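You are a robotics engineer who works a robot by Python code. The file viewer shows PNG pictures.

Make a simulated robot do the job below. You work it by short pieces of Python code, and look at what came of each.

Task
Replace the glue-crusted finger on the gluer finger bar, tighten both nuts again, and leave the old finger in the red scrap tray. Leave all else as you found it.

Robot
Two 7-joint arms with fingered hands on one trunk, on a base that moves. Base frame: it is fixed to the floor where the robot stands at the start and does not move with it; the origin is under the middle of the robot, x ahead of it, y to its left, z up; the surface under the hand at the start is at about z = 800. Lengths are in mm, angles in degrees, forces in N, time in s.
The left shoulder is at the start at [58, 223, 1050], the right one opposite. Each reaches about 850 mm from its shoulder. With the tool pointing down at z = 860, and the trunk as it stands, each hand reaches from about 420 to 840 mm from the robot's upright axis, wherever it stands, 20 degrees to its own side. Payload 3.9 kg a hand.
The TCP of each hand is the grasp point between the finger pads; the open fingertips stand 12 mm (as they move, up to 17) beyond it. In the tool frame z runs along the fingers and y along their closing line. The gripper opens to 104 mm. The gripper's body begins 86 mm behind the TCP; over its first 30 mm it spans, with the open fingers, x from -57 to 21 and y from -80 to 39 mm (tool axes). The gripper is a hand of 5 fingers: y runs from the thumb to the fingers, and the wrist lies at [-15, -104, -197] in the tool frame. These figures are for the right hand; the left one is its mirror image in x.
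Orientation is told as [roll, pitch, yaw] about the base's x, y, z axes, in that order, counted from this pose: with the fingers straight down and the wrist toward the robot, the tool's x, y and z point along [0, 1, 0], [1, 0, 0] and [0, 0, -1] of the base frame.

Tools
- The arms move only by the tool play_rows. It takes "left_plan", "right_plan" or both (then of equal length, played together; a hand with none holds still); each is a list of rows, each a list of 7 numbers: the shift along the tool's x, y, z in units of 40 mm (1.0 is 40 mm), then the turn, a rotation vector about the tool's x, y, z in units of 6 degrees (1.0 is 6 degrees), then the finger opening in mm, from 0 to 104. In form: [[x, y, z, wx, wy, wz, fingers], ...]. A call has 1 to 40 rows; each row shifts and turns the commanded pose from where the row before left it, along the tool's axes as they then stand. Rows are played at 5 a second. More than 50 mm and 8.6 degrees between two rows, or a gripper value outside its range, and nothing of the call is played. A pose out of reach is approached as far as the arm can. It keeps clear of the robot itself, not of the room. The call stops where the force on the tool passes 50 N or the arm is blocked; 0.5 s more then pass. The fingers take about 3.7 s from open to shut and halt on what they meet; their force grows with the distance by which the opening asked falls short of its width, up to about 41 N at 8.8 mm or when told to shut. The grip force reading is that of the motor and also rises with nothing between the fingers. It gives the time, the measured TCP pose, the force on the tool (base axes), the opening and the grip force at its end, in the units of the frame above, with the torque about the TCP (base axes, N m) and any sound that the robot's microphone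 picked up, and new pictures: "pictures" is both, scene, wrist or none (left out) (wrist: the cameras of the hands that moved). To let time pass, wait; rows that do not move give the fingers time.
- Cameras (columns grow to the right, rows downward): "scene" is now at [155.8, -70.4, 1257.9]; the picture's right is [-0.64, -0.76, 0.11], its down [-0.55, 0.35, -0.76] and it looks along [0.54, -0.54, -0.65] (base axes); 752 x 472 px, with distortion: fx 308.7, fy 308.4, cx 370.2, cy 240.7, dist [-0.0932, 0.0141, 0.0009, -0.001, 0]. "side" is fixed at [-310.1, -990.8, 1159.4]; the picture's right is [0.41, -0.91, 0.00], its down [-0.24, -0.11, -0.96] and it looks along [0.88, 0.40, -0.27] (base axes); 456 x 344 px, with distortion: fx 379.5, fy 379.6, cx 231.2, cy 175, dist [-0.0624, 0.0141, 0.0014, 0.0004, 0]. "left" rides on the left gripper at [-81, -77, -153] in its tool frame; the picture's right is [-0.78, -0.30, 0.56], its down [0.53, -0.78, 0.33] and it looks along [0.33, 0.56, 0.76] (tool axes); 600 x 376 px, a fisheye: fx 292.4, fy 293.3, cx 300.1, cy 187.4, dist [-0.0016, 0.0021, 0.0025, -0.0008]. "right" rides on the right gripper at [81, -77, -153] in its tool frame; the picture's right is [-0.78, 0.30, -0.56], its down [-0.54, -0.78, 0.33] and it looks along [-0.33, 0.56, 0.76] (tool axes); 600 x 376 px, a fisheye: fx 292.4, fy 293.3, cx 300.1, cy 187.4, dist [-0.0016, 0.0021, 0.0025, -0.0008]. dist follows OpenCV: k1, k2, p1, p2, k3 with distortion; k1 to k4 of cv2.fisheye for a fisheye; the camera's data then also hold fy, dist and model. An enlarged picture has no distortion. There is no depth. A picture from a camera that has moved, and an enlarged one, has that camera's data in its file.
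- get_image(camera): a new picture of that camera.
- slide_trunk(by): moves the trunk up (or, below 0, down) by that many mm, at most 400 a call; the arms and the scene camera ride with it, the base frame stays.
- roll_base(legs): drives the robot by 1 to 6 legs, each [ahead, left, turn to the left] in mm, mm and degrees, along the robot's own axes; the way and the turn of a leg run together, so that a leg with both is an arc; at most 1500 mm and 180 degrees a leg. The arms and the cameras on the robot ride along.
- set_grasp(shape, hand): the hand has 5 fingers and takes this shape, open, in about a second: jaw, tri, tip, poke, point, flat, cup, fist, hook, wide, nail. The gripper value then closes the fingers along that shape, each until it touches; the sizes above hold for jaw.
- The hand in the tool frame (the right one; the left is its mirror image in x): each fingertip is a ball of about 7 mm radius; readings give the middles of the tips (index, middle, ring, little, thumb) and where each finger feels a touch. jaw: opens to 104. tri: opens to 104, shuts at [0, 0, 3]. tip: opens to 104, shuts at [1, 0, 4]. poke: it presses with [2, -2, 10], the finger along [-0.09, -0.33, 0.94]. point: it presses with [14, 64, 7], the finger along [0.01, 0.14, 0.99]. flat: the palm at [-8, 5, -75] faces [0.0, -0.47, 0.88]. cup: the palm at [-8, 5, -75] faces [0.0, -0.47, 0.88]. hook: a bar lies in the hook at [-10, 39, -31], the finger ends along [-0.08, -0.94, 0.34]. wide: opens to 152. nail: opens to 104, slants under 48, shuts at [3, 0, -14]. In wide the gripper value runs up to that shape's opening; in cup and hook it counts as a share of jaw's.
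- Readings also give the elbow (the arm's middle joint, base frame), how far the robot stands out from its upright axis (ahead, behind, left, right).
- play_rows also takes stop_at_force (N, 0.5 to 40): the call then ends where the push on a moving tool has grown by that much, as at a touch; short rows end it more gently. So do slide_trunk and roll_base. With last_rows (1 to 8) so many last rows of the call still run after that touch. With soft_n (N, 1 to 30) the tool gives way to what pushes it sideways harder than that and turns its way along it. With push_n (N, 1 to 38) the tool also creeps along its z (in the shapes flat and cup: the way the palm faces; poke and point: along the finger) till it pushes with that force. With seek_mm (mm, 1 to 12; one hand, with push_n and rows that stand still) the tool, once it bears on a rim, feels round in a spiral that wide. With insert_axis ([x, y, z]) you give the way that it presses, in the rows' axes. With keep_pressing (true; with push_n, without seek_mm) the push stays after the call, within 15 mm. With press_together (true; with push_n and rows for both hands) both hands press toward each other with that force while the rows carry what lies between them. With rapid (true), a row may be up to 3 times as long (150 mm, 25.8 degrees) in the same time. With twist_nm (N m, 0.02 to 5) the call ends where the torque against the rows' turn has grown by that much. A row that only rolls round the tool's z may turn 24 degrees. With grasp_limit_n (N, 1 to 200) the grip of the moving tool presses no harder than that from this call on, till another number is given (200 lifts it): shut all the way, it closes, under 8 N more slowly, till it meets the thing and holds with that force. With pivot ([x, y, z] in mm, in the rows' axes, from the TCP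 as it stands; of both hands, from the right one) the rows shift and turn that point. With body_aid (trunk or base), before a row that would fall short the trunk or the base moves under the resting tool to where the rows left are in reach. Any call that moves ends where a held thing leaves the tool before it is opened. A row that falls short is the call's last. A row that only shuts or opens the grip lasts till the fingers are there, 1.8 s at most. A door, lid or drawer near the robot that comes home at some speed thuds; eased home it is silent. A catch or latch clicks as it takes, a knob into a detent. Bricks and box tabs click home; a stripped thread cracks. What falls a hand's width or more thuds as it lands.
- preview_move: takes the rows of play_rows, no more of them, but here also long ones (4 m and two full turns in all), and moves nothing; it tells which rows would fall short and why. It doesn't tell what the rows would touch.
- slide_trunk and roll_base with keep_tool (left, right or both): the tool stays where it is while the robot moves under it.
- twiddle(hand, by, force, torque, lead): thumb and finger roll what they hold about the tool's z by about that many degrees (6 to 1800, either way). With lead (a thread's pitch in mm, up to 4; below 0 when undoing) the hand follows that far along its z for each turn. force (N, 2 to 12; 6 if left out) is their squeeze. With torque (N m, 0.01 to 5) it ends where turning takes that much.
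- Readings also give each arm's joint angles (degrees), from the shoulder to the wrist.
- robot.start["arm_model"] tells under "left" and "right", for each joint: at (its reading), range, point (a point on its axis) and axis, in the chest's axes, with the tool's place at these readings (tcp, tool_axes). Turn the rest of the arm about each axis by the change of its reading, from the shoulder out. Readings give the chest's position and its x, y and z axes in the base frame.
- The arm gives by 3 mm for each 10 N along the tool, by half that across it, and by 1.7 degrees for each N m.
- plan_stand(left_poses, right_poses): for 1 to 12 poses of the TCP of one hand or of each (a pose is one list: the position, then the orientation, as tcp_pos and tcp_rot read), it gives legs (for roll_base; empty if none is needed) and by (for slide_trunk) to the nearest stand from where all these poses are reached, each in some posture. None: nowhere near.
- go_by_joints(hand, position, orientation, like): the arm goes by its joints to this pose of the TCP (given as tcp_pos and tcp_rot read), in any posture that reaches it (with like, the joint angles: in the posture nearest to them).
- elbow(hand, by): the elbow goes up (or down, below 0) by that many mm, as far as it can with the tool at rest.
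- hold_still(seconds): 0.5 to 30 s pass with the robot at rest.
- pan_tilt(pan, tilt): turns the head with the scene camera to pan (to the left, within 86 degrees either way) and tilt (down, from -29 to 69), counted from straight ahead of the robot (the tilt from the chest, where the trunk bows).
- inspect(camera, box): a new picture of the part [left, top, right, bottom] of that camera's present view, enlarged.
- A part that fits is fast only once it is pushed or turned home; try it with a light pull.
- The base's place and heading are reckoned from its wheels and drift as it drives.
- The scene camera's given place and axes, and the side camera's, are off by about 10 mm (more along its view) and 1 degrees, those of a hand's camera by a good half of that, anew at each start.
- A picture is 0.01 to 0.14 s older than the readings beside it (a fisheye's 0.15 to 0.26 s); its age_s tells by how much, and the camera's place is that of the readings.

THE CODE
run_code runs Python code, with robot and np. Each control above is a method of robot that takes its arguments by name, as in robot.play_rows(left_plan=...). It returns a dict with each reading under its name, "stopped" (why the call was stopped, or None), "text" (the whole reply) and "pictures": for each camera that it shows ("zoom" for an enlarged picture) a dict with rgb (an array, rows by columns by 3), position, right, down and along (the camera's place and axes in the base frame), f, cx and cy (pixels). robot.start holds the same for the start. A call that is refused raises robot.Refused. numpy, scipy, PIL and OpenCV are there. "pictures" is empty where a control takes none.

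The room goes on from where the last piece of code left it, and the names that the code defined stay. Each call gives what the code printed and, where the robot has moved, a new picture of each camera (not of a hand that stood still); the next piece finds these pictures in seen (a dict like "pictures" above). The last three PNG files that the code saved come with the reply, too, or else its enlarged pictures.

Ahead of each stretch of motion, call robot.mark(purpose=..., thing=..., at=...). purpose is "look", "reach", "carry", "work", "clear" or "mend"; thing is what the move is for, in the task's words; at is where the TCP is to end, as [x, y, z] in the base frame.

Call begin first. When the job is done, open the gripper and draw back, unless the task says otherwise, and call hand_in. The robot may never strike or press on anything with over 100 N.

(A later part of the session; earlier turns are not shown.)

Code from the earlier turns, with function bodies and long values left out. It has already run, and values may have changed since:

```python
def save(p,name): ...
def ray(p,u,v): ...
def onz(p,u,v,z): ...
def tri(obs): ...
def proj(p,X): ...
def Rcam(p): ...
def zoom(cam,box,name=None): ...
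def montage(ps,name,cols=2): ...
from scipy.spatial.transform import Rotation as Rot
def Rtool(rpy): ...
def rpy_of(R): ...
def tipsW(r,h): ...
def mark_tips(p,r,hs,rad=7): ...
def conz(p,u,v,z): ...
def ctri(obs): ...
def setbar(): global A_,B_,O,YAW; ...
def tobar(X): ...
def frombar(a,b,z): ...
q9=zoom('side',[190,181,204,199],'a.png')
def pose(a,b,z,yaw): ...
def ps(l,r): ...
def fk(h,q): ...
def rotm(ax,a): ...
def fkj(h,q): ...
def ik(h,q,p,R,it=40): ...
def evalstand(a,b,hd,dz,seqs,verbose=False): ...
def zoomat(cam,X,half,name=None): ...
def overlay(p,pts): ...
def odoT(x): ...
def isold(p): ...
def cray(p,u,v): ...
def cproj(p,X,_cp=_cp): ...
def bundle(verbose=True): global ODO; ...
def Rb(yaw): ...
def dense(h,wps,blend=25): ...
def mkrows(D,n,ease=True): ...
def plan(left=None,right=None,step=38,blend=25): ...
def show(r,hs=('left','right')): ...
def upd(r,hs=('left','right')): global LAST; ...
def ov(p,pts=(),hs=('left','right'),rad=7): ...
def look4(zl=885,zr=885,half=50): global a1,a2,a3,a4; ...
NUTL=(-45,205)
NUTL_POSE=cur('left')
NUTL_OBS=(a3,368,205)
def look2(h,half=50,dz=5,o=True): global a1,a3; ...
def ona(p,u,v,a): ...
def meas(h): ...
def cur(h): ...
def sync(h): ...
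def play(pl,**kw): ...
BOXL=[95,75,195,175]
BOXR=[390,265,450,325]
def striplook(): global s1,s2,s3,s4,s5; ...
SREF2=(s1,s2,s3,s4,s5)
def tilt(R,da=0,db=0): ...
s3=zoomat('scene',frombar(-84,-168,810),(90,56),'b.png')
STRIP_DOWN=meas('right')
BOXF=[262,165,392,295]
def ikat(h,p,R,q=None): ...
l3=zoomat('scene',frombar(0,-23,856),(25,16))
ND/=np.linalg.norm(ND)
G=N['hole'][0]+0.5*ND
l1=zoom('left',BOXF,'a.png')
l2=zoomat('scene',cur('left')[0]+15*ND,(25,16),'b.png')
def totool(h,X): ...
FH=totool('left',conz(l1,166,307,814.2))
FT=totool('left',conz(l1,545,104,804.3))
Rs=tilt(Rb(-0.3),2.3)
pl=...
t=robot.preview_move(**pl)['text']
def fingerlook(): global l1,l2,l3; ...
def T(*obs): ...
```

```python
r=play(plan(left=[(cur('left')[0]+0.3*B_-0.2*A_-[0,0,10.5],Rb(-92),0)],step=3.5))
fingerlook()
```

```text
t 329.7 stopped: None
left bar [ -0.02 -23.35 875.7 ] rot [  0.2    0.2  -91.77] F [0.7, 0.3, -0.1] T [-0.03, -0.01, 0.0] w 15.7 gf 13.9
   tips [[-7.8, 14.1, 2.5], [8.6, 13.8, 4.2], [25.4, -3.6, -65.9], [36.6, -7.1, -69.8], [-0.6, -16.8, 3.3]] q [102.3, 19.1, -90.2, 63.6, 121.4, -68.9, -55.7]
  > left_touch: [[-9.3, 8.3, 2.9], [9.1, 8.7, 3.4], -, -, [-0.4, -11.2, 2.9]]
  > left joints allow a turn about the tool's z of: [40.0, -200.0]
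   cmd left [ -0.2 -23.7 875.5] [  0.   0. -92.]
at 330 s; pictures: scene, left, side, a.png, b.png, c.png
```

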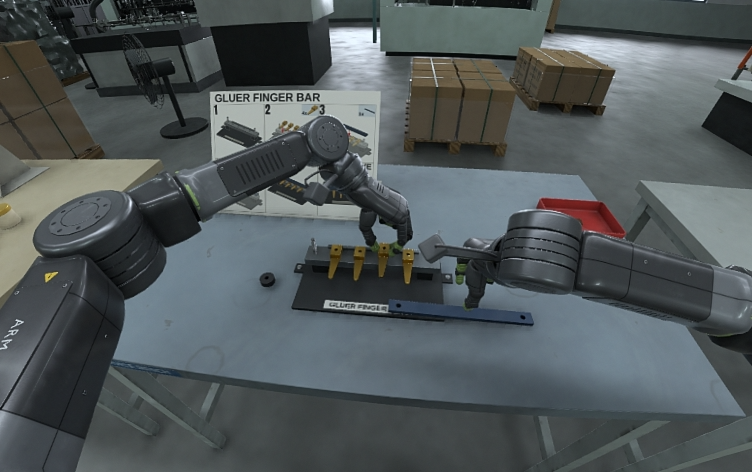

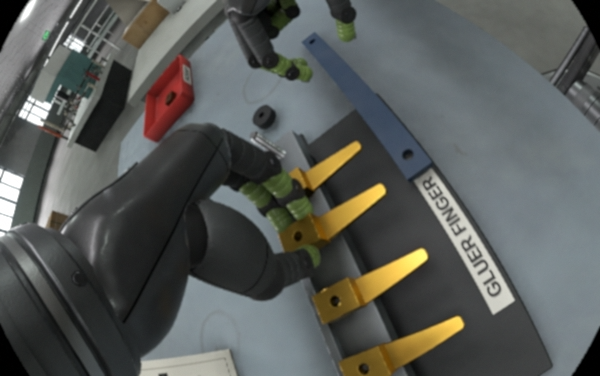

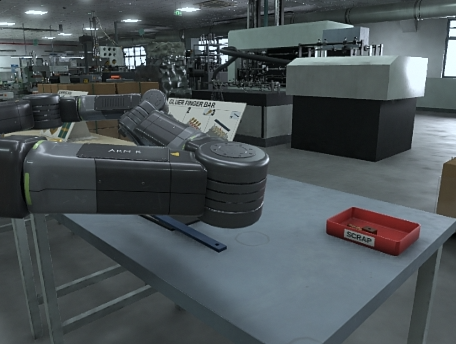

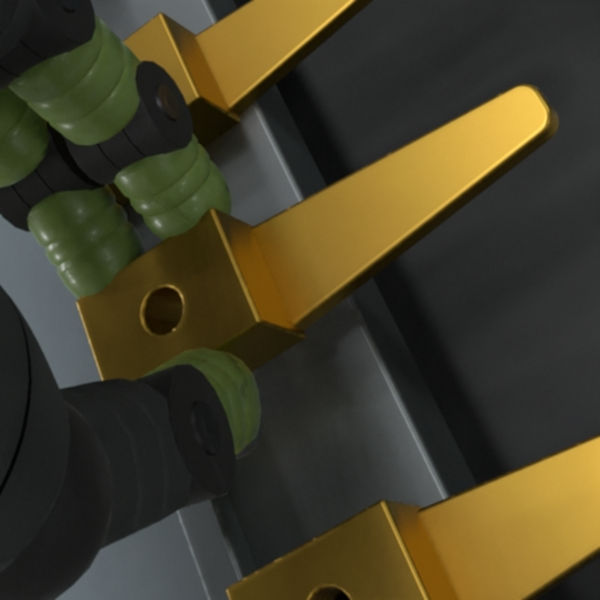

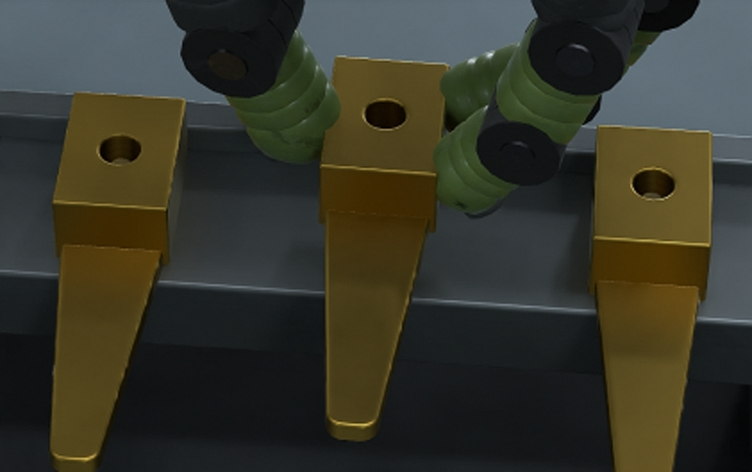

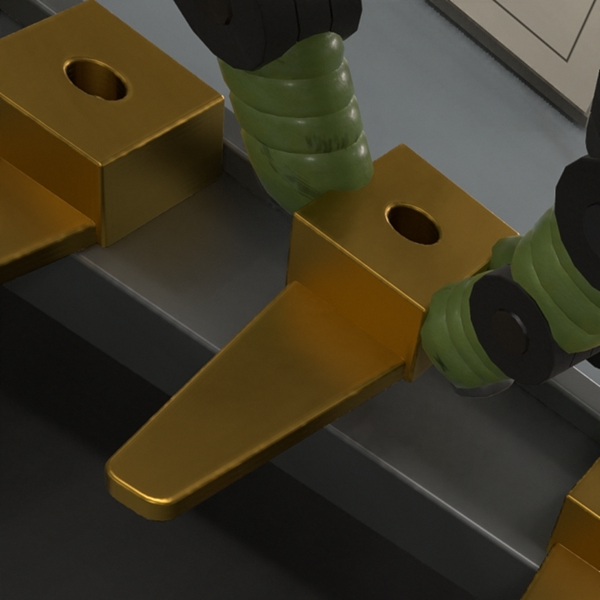

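```python
hh=T((l1,162,310),(l2,385,114),(l3,413,224));print('hole',hh)
print('tip',T((l1,538,101),(l2,351,423),(l3,135,492)))
print('FRc',T((l1,213,209),(l2,436,174),(l3,422,309)))
print('f2 FR corner',T((l2,168,208),(l3,101,165),(l1,384,502)))
d=np.array([-0.1,-23.0])-hh[0][:2];print(d);assert np.linalg.norm(d)<1.5
robot.mark(purpose='work',thing='new finger',at=list(map(float,frombar(0,-23.5,863.5))))
p=cur('left')[0]+d[0]*A_+d[1]*B_
r=play(plan(left=[(p-[0,0,1.5],None,0),(p-[0,0,14],None,0)],step=1.5,blend=1),stop_at_force=5)
fingerlook()
```

```text
hole (array([ -1.16, -22.99, 877.04]), [0.3, 0.2, 0.4])
tip (array([-61.47, -22.54, 867.08]), [0.3, 0.4, 0.3])
FRc (array([-14.87, -32.27, 877.12]), [0.1, 0.2, 0.3])
f2 FR corner (array([-15.03,  12.75, 864.19]), [0.7, 0.6, 0.1])
[ 1.06 -0.01]
t 332.9 stopped: stopped in row 12 (left hand): the force on the tool changed by as much as was asked; the commanded pose now lies on the row's line, as far along as the tool got
left bar [ -0.42 -23.72 864.6 ] rot [  0.3    0.1  -91.77] F [-1.0, -0.6, 0.6] T [-0.03, -0.02, 0.03] w 16.2 gf 14.3
   tips [[-7.8, 14.1, 2.5], [8.6, 13.8, 4.2], [25.4, -3.6, -65.9], [36.6, -7.1, -69.8], [-0.6, -16.8, 3.3]] q [101.7, 19.2, -91.4, 63.7, 121.8, -67.6, -56.5]
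  > left_touch: [[-9.2, 10.1, 4.3], [8.3, 9.2, 4.0], -, -, [0.0, -10.8, 3.2]]
  > left joints allow a turn about the tool's z of: [40.0, -200.0]
  > stopped in row 12 (left hand): the force on the tool changed by as much as was asked; the commanded pose now lies on the row's line, as far along as the tool got
at 333 s; pictures: scene, left, side, a.png, b.png, c.png
```

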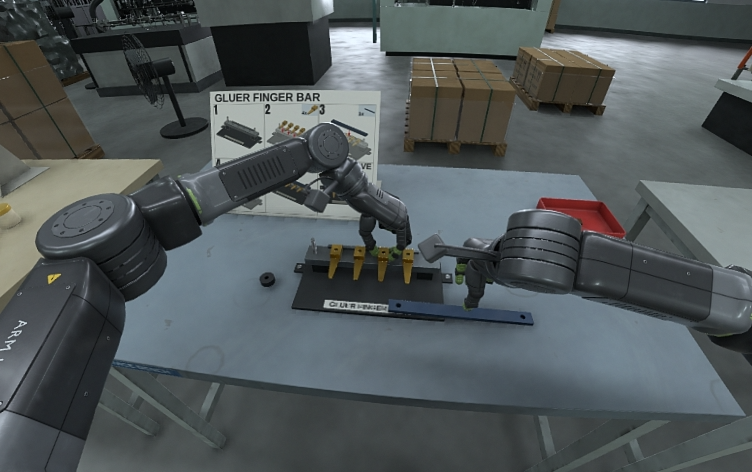

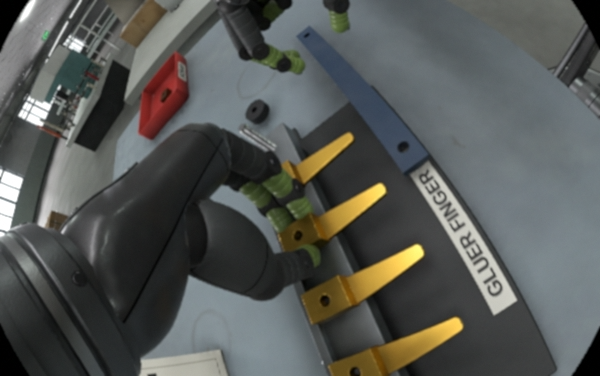

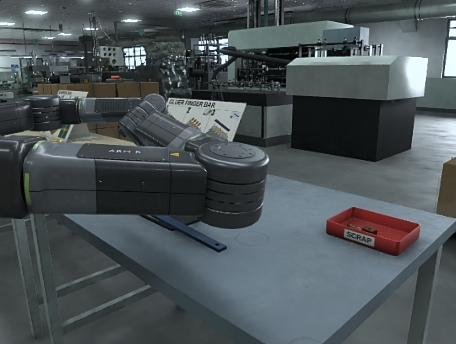

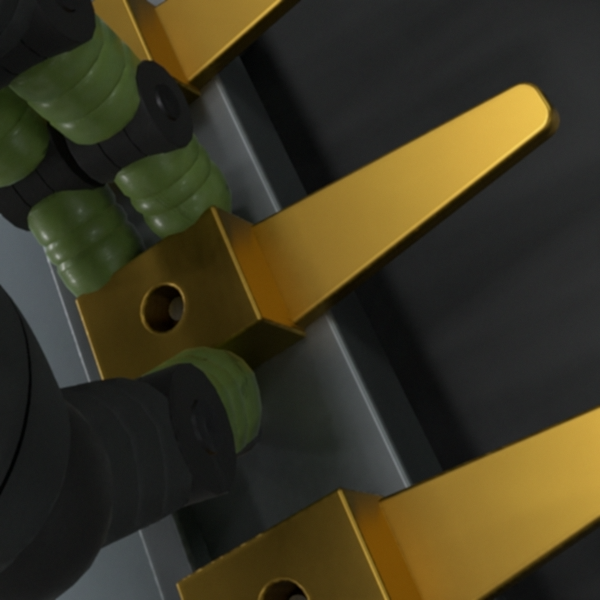

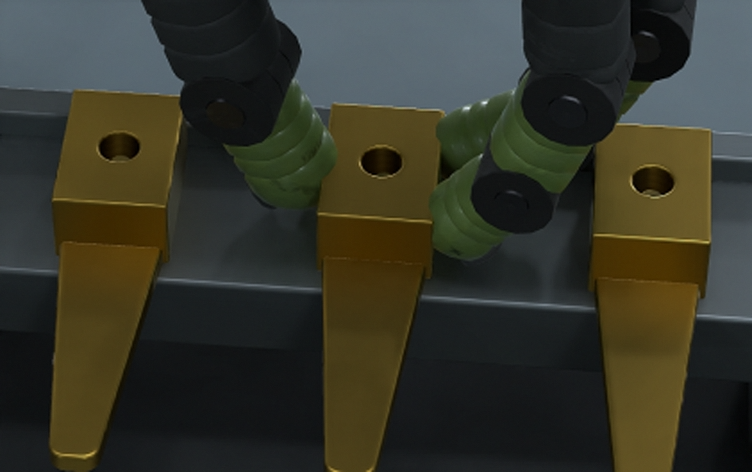

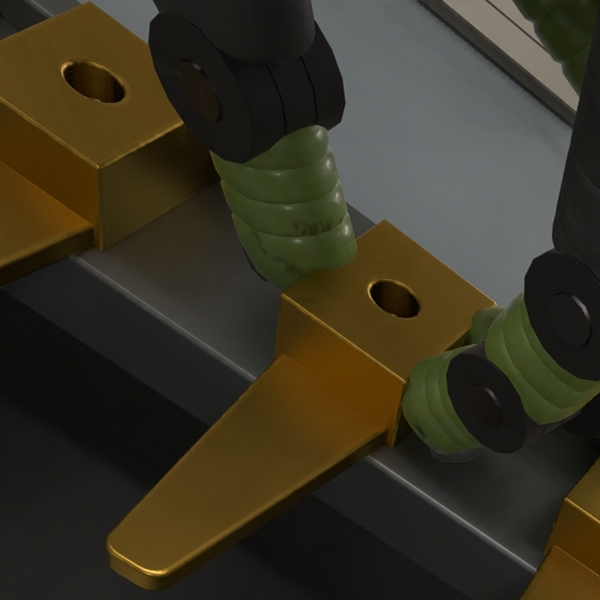

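```python
robot.mark(purpose='clear',thing='new finger',at=list(map(float,cur('left')[0]+[0,0,50])))
r=play({'left_plan':[[0,0,0,0,0,0,22]]})
print(tobar(NUTL_POSE[0]),tobar(conz(*NUTL_OBS,815.5)),tobar(STRIP_DOWN[0]))
r=play(plan(left=[(cur('left')[0]+[0,0,16],None,23)],step=6))
l2=zoomat('scene',frombar(-25,-23,858),(40,25),'a.png')
s6=zoomat('scene',frombar(-86,-60,815),(24,15));s7=zoomat('scene',frombar(-86,-275,810),(24,15));montage([s6,s7],'b.png',1)
n1=zoomat('scene',frombar(*NUTL,810),(20,13),'c.png')
```

```text
t 333.7 stopped: None
left bar [  0.72 -21.67 863.9 ] rot [  0.3    0.2  -91.77] F [0.0, 1.0, 1.4] T [0.0, 0.02, -0.02] w 21.3 gf 0.1
   tips [[-8.8, 16.9, 3.8], [9.0, 15.7, 4.3], [25.4, -3.6, -65.9], [36.6, -7.1, -69.8], [-1.1, -18.2, 3.3]] q [101.7, 19.1, -91.3, 63.4, 121.9, -67.8, -56.7]
  > left_mean force: [-1.34, -0.06, 0.89]
  > left_touch: [-, [11.3, 13.2, 5.8], -, -, -]
  > right_mean force: [0.02, -0.04, -0.1]
  > left joints allow a turn about the tool's z of: [40.0, -200.0]
   cmd left [ -0.42 -23.72 864.6 ] [  0.3    0.1  -91.77]
[-44.9  204.59 812.8 ] [-43.82 205.62 815.5 ] [ -85.18 -168.08  814.  ]
t 335.2 stopped: None
left bar [  0.86 -22.58 881.1 ] rot [  0.3    0.2  -91.77] F [0.5, -0.2, 0.1] T [0.0, -0.01, 0.0] w 23.8 gf 0.1
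   tips [[-9.4, 18.5, 4.1], [9.0, 18.8, 3.2], [25.0, -7.1, -56.4], [35.1, -7.8, -61.7], [0.8, -19.4, 3.1]] q [102.9, 19.2, -90.5, 63.5, 122.0, -69.1, -55.7]
  > left joints allow a turn about the tool's z of: [40.0, -200.0]
   cmd left [ -0.42 -23.72 880.6 ] [  0.3    0.1  -91.77]
at 335 s; pictures: scene, left, side, a.png, b.png, c.png
```

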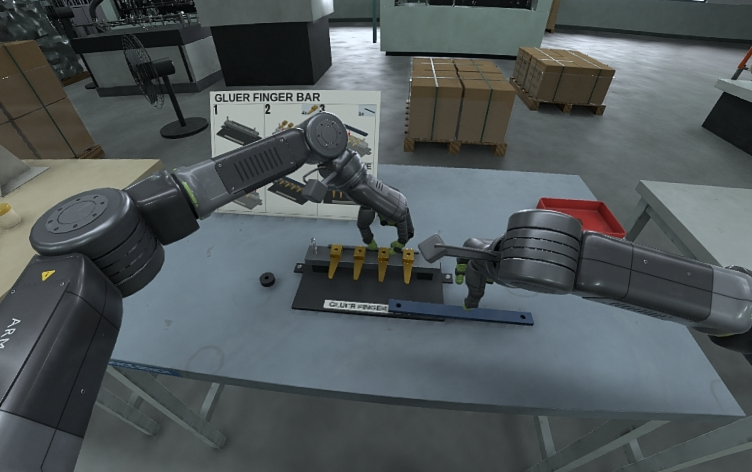

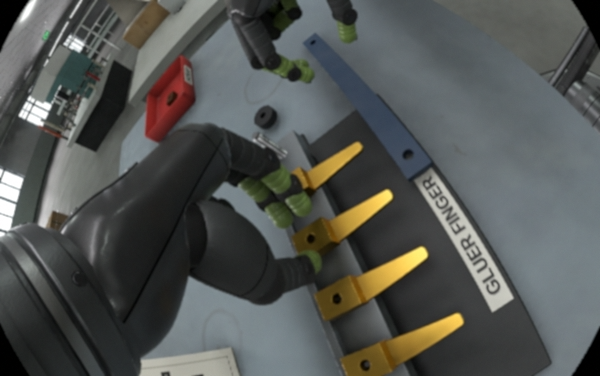

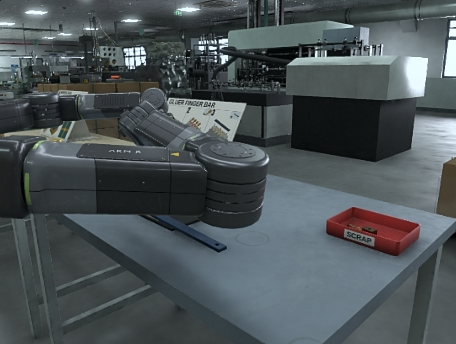

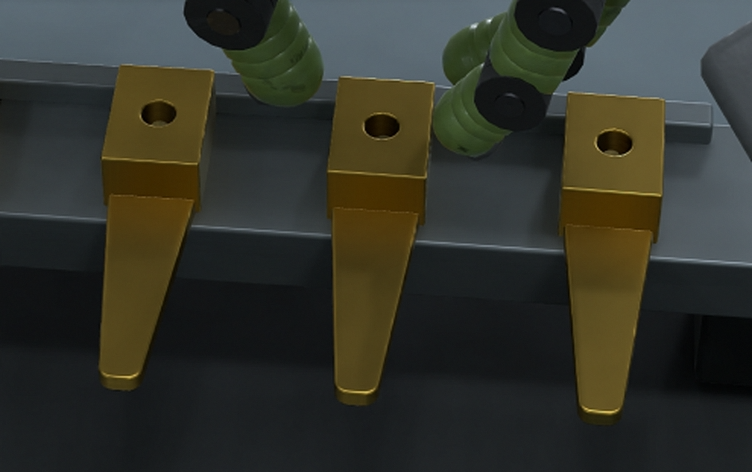

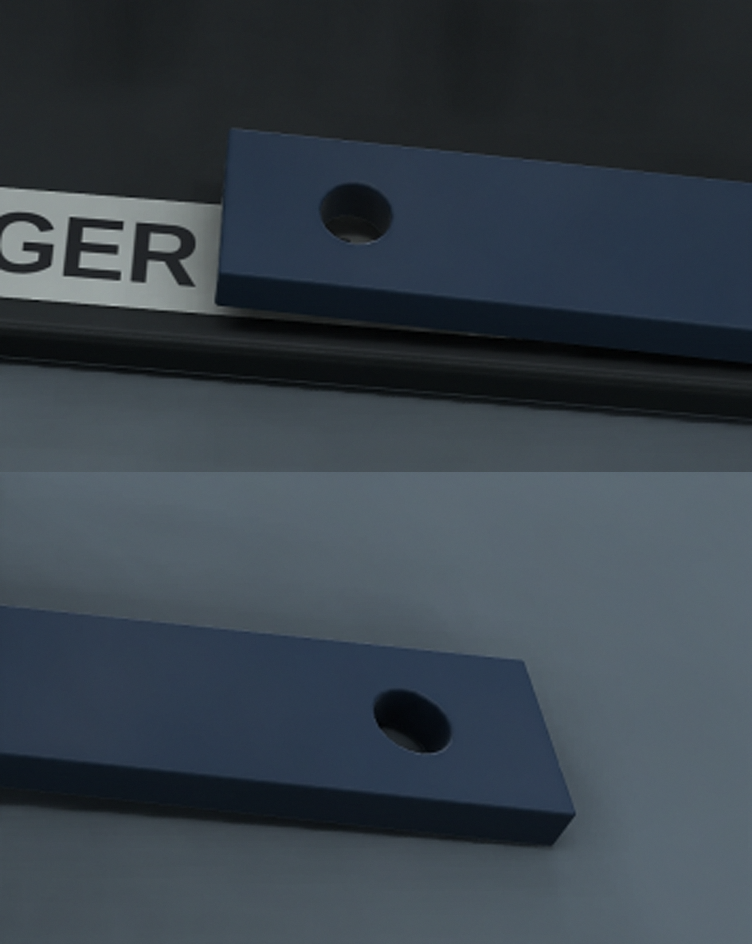

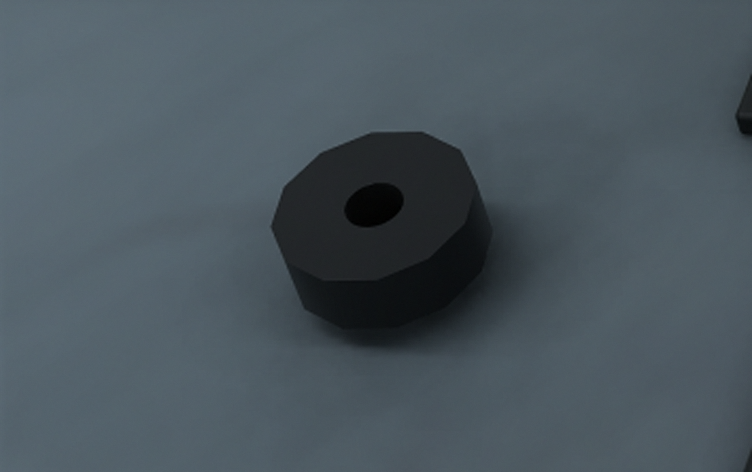

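```python
hl=tobar(conz(s6,356,213,816.7));hr=tobar(conz(s7,412,248,808.2));print(hl,hr,(hl+hr)/2,np.degrees(np.arctan2(-(hl-hr)[0],(hl-hr)[1])))
def nutfit(p,uvs,z):
    P=np.array([tobar(conz(p,*uv,z)) for uv in uvs]);c=P.mean(0);a=np.arctan2(P[:,1]-c[1],P[:,0]-c[0])
    return c,np.linalg.norm(P-c,axis=1).mean(),(np.degrees(np.angle(np.exp(12j*a).mean()))/12+15)%30
NL=nutfit(n1,[(271,226),(285,186),(321,153),(372,133),(422,132),(461,150),(478,188),(466,227),(431,258),(378,279),(324,280),(286,262)],815.5);print(NL)
sc=(hl+hr)/2
sync('left')
robot.mark(purpose='reach',thing='clamp strip',at=list(map(float,frombar(sc[0]+1,sc[1],812.3))))
YL=NL[2]+(30 if NL[2]<15 else 0)
Rs=tilt(Rb(-0.3),2.2)
pl=plan(left=[(cur('left')[0]+[0,0,35],None,28),(frombar(-30,150,915),Rb(-10),38),(frombar(NL[0][0],NL[0][1],880),Rb(YL),40),(frombar(NL[0][0],NL[0][1],845),Rb(YL),40)],
 right=[(frombar(sc[0]+0.5,sc[1]-0.5,812),Rs,32)])
t=robot.preview_move(**pl)['text'];print(t);assert 'every row' in t
r=play(pl)
s1=zoom('right',BOXL);s2=zoom('right',BOXR);montage([s1,s2],'a.png');a1=zoomat('right',cur('right')[0],50,'b.png')
```

```text
[-84.83 -56.65 816.7 ] [ -85.53 -280.64  808.2 ] [ -85.18 -168.64  812.45] -0.18062709821621173
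(array([-44.1 , 205.26, 815.5 ]), np.float64(15.032506128900698), np.float64(6.314672407637149))
every row is in reach
left fingertips at the last pose, as now bent (base frame): [[579.0, -234.0, 839.0], [575.0, -217.0, 839.0], [546.0, -208.0, 899.0], [542.0, -197.0, 905.0], [540.0, -235.0, 840.0]]
right fingertips at the last pose, as now bent (base frame): [[414.0, -566.0, 809.0], [408.0, -581.0, 808.0], [370.0, -586.0, 867.0], [364.0, -597.0, 873.0], [361.0, -554.0, 809.0]]
t 340.0 stopped: None
left bar [-43.22 203.85 843.4 ] rot [-0.3   0.3  35.83] F [-0.2, 0.1, -0.3] T [0.0, -0.01, 0.0] w 40.1 gf 0.1
   tips [[-9.5, 27.1, 3.8], [9.6, 27.0, 3.8], [25.0, -7.1, -56.4], [35.1, -7.8, -61.7], [0.0, -26.9, 2.8]] q [122.8, 43.7, -121.0, 109.7, 63.2, -76.2, 103.6]
right bar [ -83.62 -168.22  813.3 ] rot [ 2.2  -0.2  -0.57] F [0.6, -0.2, -0.1] T [0.0, -0.05, -0.03] w 34.5 gf 0.0
   tips [[8.0, 24.0, 4.2], [-8.9, 22.7, 3.7], [-25.3, -6.3, -55.6], [-36.3, -9.1, -62.2], [0.0, -24.2, 2.9]] q [85.7, 43.8, -81.6, 123.2, 44.1, -86.9, 82.3]
  > left joints allow a turn about the tool's z of: [230.0, -100.0]
  > right joints allow a turn about the tool's z of: [100.0, -230.0]
   cmd left [-44.1  205.26 845.  ] [ 0.    0.   36.31]
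   cmd right [ -84.68 -169.14  812.  ] [ 2.2   0.01 -0.3 ]
at 340 s; pictures: scene, right, left, side, a.png, b.png
```

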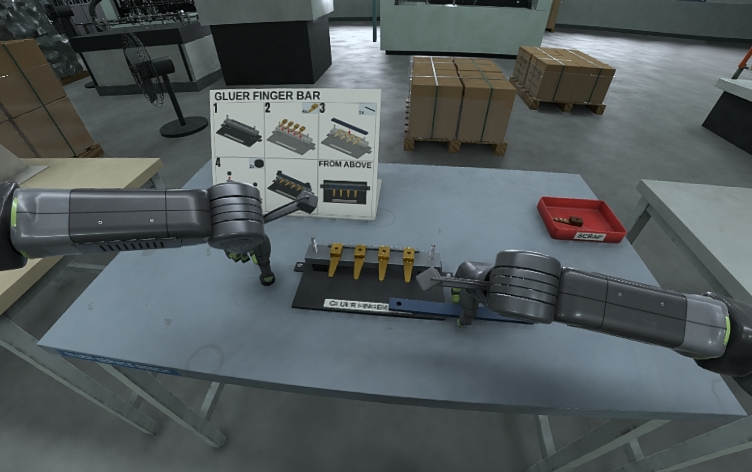

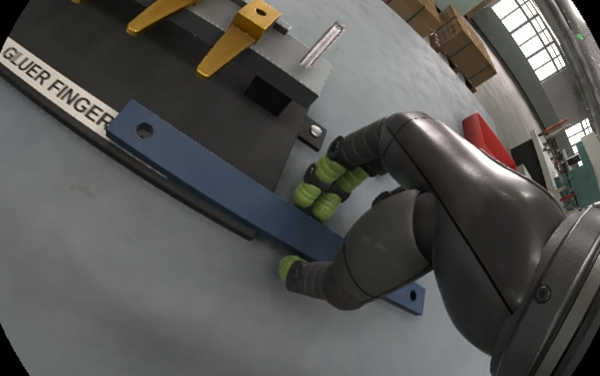

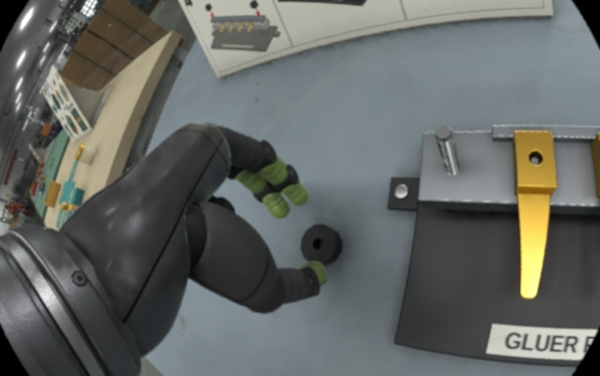

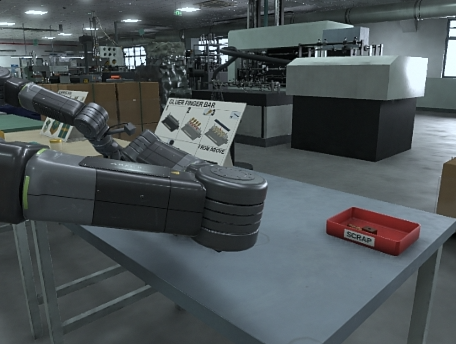

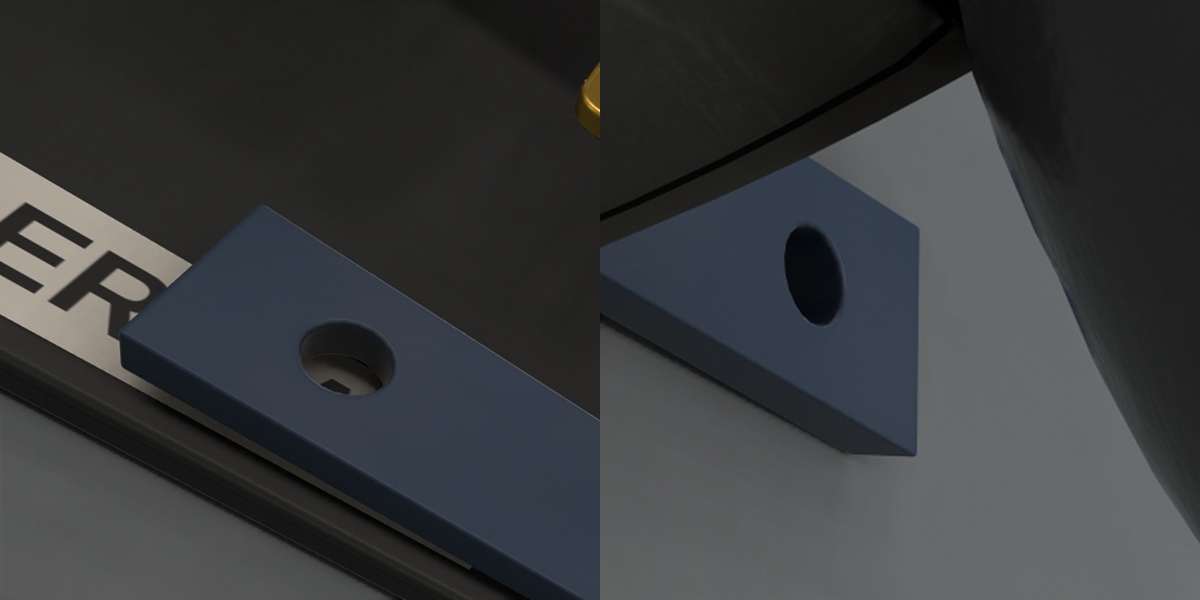

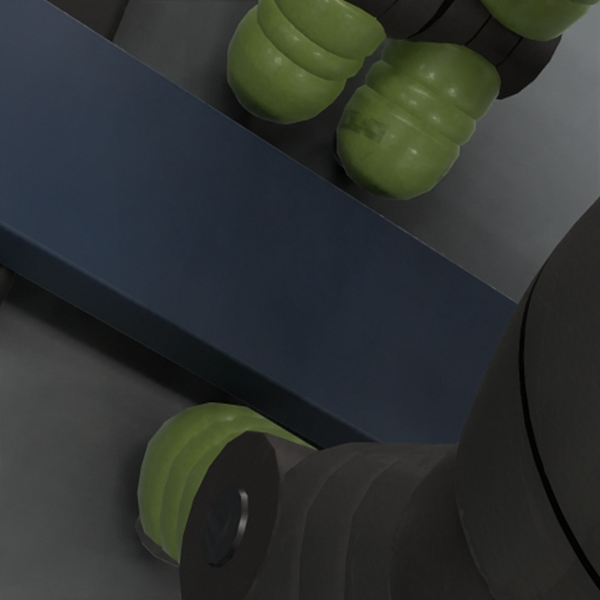

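```python
r=play({'right_plan':[[0,0,0,0,0,0,0]]},grasp_limit_n=18)
assert 17<r['right_grip_width']<23
robot.mark(purpose='carry',thing='clamp strip',at=list(map(float,frombar(0,0,872))))
YL=NL[2]-30
nl=frombar(NL[0][0],NL[0][1],813)-Rb(YL)[:,1]*1
pl=plan(right=[(cur('right')[0]+[0,0,55],None,0),(frombar(-85,-150,902),Rb(0),0),(frombar(-35,-20,914),Rb(0),0),(frombar(0,0.2,910),Rb(0),0),(frombar(0,0.2,903),Rb(0),0)],
 left=[(nl+[0,0,30],Rb(YL),40),(nl,Rb(YL),38)],step=22,blend=15)
t=robot.preview_move(**pl)['text'];print(t);assert 'every row' in t
r=play(pl)
striplook()
a1=zoomat('left',frombar(0,112,892),32,'c.png')
```

```text
t 341.5 stopped: None
right bar [ -83.79 -168.07  812.9 ] rot [ 2.2  -0.2  -0.57] F [0.0, -0.6, -0.1] T [0.01, -0.01, 0.01] w 20.6 gf 18.2
   tips [[8.5, 14.5, 3.3], [-9.7, 15.7, 2.8], [-23.9, -6.2, -61.4], [-35.5, -8.4, -67.7], [-0.4, -18.9, 2.6]] q [85.6, 43.8, -81.6, 123.1, 44.1, -86.9, 82.3]
  > left_mean force: [0.1, 0.07, 0.13]
  > right_mean force: [-0.22, -0.04, 0.05]
  > right_touch: [[9.1, 11.2, 3.0], [-9.0, 10.3, 3.4], -, -, [0.1, -13.3, 2.0]]
  > right joints allow a turn about the tool's z of: [100.0, -230.0]
   cmd right [ -84.68 -169.14  812.  ] [ 2.2   0.01 -0.3 ]
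every row is in reach
left fingertips at the last pose, as now bent (base frame): [[571.0, -255.0, 808.0], [583.0, -242.0, 808.0], [571.0, -207.0, 868.0], [578.0, -198.0, 874.0], [539.0, -210.0, 809.0]]
right fingertips at the last pose, as now bent (base frame): [[544.0, -433.0, 900.0], [539.0, -451.0, 900.0], [512.0, -456.0, 964.0], [507.0, -466.0, 970.0], [510.0, -430.0, 901.0]]
t 346.3 stopped: None
left bar [-44.13 205.64 812.2 ] rot [ -0.1    0.1  -23.87] F [0.5, -0.4, 0.8] T [0.03, 0.0, -0.01] w 37.5 gf 0.0
   tips [[-9.0, 26.3, 3.7], [9.3, 25.6, 3.6], [24.9, -6.8, -54.8], [35.1, -7.8, -61.7], [0.0, -26.9, 2.8]] q [121.3, 56.7, -124.7, 105.6, 80.0, -36.8, 27.8]
right bar [  0.67   2.32 903.9 ] rot [-0.1  -0.3  -0.17] F [0.4, 0.6, -1.4] T [0.02, 0.0, -0.01] w 19.6 gf 18.5
   tips [[8.5, 14.5, 3.3], [-7.7, 16.2, 3.9], [-25.6, -4.1, -66.0], [-36.8, -4.6, -70.7], [-0.4, -18.9, 2.6]] q [99.6, 9.7, -79.9, 86.0, 52.3, -91.6, 75.7]
  > left_touch: [-, [13.3, 25.0, 11.4], -, -, [-3.8, -30.7, 11.4]]
  > right_touch: [[8.8, 10.6, 2.8], [-8.5, 11.2, 4.0], -, -, [0.2, -13.2, 1.5]]
  > left joints allow a turn about the tool's z of: [170.0, -160.0]
  > right joints allow a turn about the tool's z of: [80.0, -130.0]
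   cmd left [-45.02 205.66 813.  ] [  0.     0.   -23.69]
   cmd right [  0.    0.2 903. ] [-0.  0. -0.]
at 346 s; pictures: scene, right, left, side, a.png, b.png, c.png
```

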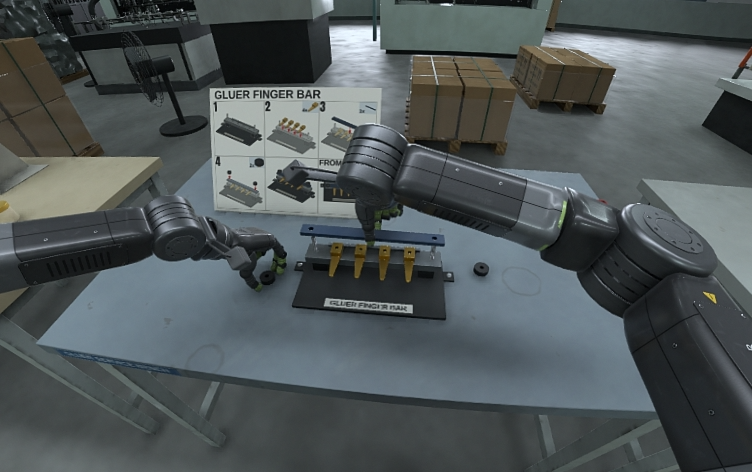

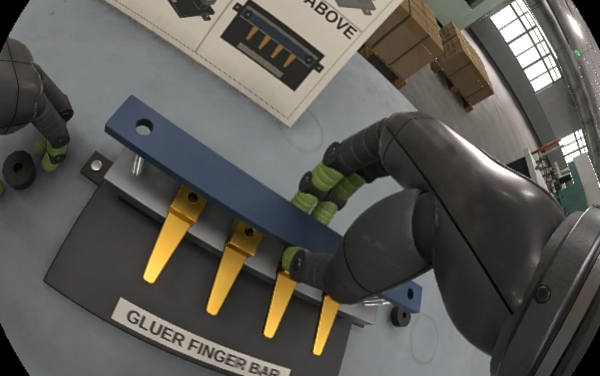

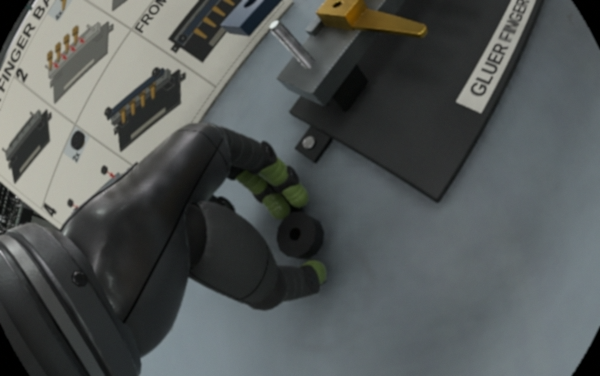

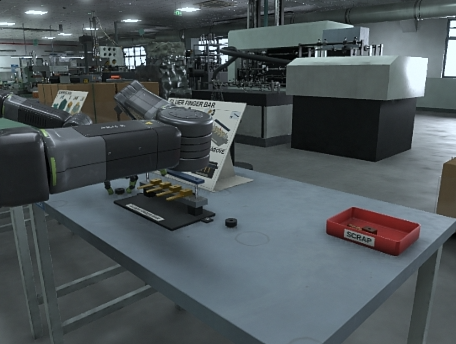

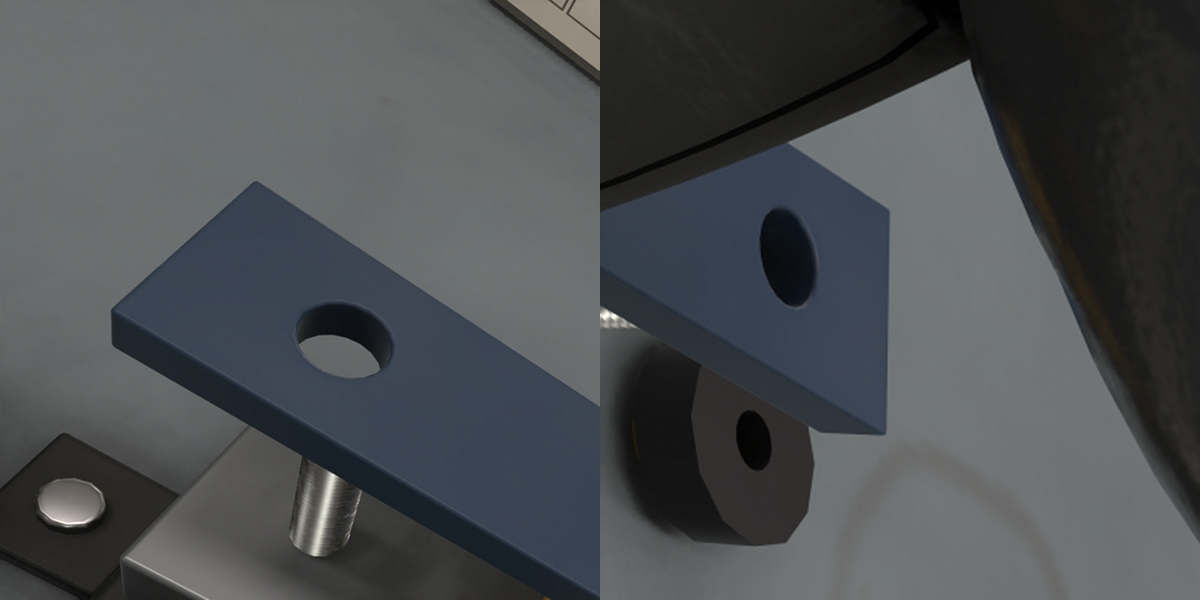

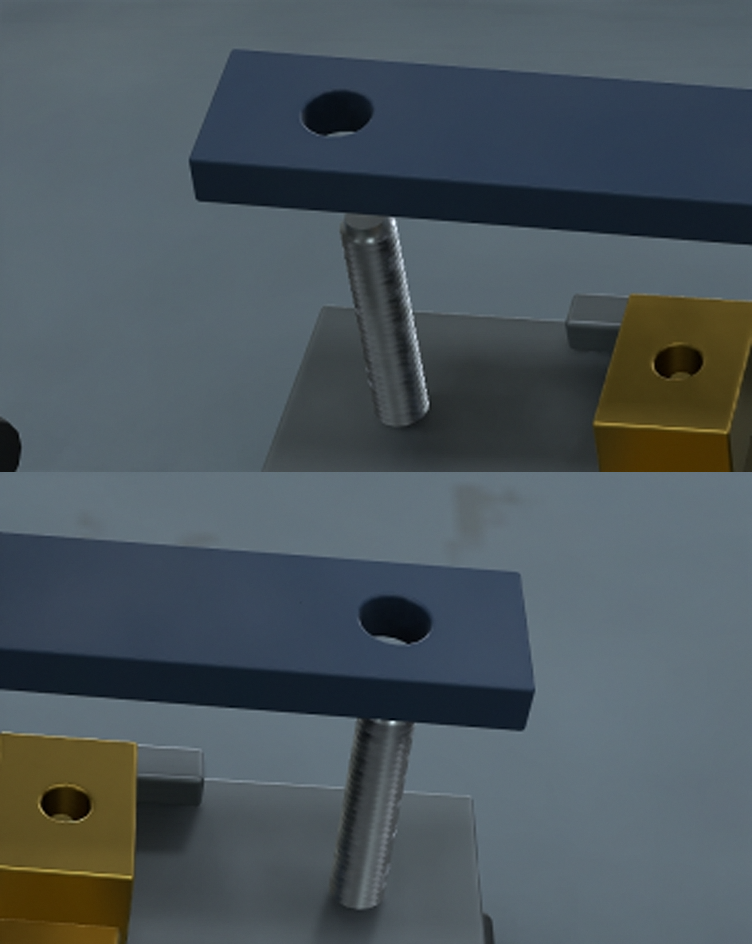

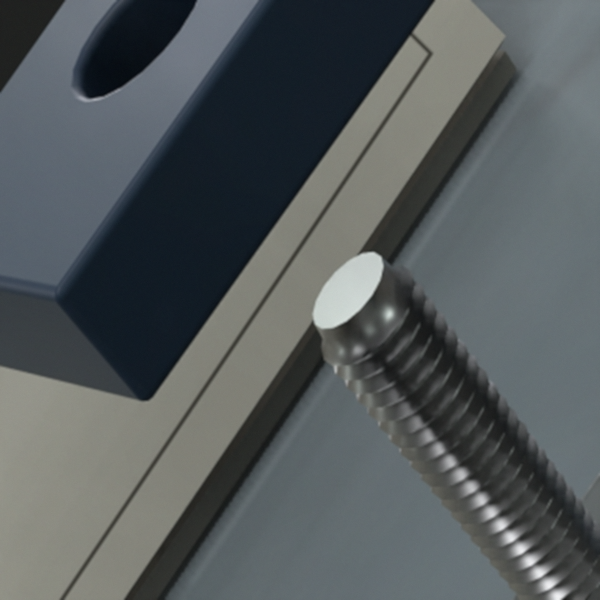

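```python
print('holeL',T((s1,344,340),(s3,337,113),(a1,138,36)),T((s1,344,340),(s3,337,113)))
print('cornerFL',T((s1,111,312),(s3,190,159),(a1,58,297)))
print('studL',T((s3,367,218),(a1,348,291)),tobar(conz(s3,367,218,888.6)),tobar(conz(a1,348,291,888.6)))
print('barFL',tobar(conz(s1,122,558,849.3)),'bolt',tobar(conz(s1,71,501,807.5)),'ref',tobar(conz(SREF2[0],113,545,849.3)),tobar(conz(SREF2[0],63,489,807.5)))
print('holeR',T((s2,188,257),(s4,396,148)),'cornerFR',T((s2,287,434),(s4,535,217)))
print('h1,h4',tobar(conz(s3,678,361,863.5)),tobar(conz(s4,66,331,863.5)),'ref',tobar(conz(SREF2[2],667,369,863.5)),tobar(conz(SREF2[3],71,324,863.5)))
s8=zoomat('side',frombar(0,-112,890),(16,12));s9=zoomat('side',frombar(0,112,890),(16,12));montage([s8,s9],'a.png')
```

```text
holeL (array([ -2.29, 111.44, 910.45]), [1.1, 1.0, 0.5]) (array([ -1.57, 111.67, 909.22]), [1.0, 1.0])
cornerFL (array([-14.2 , 128.85, 910.85]), [1.1, 1.0, 0.5])
studL (array([ -2.4 , 111.01, 890.83]), [0.4, 0.4]) [ -0.57 111.62 888.6 ] [  2.74 109.38 888.6 ]
barFL [-17.55 126.95 849.3 ] bolt [ -0.19 149.48 807.5 ] ref [-17.07 128.92 849.3 ] [  0.34 151.46 807.5 ]
holeR (array([   1.4 , -111.23,  901.88]), [0.4, 0.4]) cornerFR (array([  -9.9 , -129.12,  901.25]), [0.4, 0.4])
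h1,h4 [  0.1   68.99 863.5 ] [  0.25 -69.39 863.5 ] ref [ -0.24  68.83 863.5 ] [  0.18 -69.07 863.5 ]
at 346 s; pictures: a.png
```

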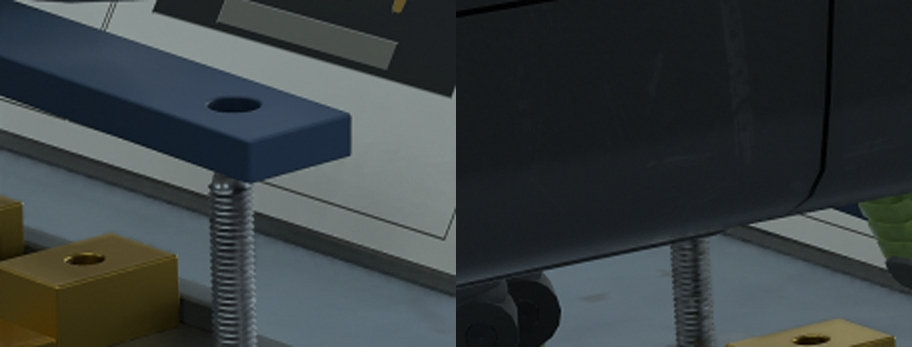

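```python
def camoff(refs):
    A=np.eye(3)*0.03;b=np.zeros(3)
    for p,u,v,X in refs:
        o,d=cray(p,u,v);M=np.eye(3)-np.outer(d,d);A+=M;b+=M@(frombar(*X)-o)
    return np.linalg.solve(A,b)
def T2(offs,*obs):
    A=np.zeros((3,3));b=np.zeros(3);R=[]
    for p,u,v in obs:
        o,d=cray(p,u,v);o=o+offs[p['cam']];M=np.eye(3)-np.outer(d,d);A+=M;b+=M@o;R.append((o,M))
    X=np.linalg.solve(A,b)
    return tobar(X),[round(float(np.linalg.norm(M@(X-o))),1) for o,M in R]
nutR_top=tobar(conz(SREF2[1],156,427,815.5));print(nutR_top)
offs={'right':camoff([(s1,122,558,(-17.2,129.1,849.3)),(s1,71,501,(0.2,151.7,807.5)),(s2,153,440,nutR_top)]),
'scene':camoff([(s3,367,218,(0,112,888.6)),(s3,678,361,(-0.1,69,863.5)),(s4,66,331,(-0.1,-69,863.5))]),
'left':camoff([(a1,348,291,(0,112,888.6))]),'side':camoff([(s8,84,259,(-0.1,-69,863.5)),(q9,215,82,(0,-112,888.6))])}
print(offs)
HL=T2(offs,(s1,344,340),(s3,337,113),(a1,138,36));print(HL,T2(offs,(s1,111,312),(s3,190,159),(a1,58,297)))
HR=T2(offs,(s2,188,257),(s4,396,148),(s8,234,104));print(HR,T2(offs,(s2,287,434),(s4,535,217),(s8,247,141)),T2(offs,(s2,289,210),(s4,520,101),(s8,350,112)))
```

```text
[  18.98 -219.77  815.5 ]
{'right': array([0.58, 1.63, 1.51]), 'scene': array([ 0.25,  0.18, -0.16]), 'left': array([ 0.49,  1.53, -1.33]), 'side': array([-0.08, -0.03, -0.36])}
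(array([ -0.74, 112.91, 908.84]), [0.4, 0.5, 0.2]) (array([-12.95, 130.47, 909.43]), [0.3, 0.3, 0.2])
(array([   2.03, -111.3 ,  901.35]), [1.0, 0.6, 0.5]) (array([  -9.58, -129.11,  900.79]), [1.1, 0.5, 0.7]) (array([  14.02, -128.66,  900.81]), [0.9, 0.6, 0.4])
at 346 s; pictures: none, as the robot has not moved
```

```python
p,R=cur('right')
R2=Rot.from_euler('z',-0.73,degrees=True).as_matrix()@tilt(R,-1.94)
r=play(plan(right=[(p-0.6*A_-0.6*B_-[0,0,6],R2,0)],step=2.5))
striplook()
a1=zoomat('left',frombar(0,112,892),32);s8=zoomat('side',frombar(0,-112,890),(16,12));montage([a1,s8],'c.png')
```

```text
t 348.0 stopped: None
right bar [  1.03  -0.   897.2 ] rot [-2.2  -0.2  -1.17] F [0.3, -0.9, -2.0] T [0.02, 0.01, 0.01] w 19.6 gf 18.1
   tips [[8.5, 14.5, 3.3], [-7.7, 16.2, 3.9], [-25.6, -4.1, -66.0], [-36.8, -4.6, -70.7], [-0.4, -18.9, 2.6]] q [99.6, 8.4, -80.9, 84.7, 51.8, -93.0, 75.8]
  > left_touch: [-, [13.4, 24.5, 12.0], -, -, [-3.4, -31.3, 11.4]]
  > right_touch: [[9.1, 10.9, 3.9], [-7.7, 10.8, 3.5], -, -, [0.8, -12.5, 3.0]]
  > right joints allow a turn about the tool's z of: [80.0, -130.0]
   cmd right [ -0.6  -0.4 897. ] [-1.94  0.   -0.73]
at 348 s; pictures: scene, right, side, a.png, b.png, c.png
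```

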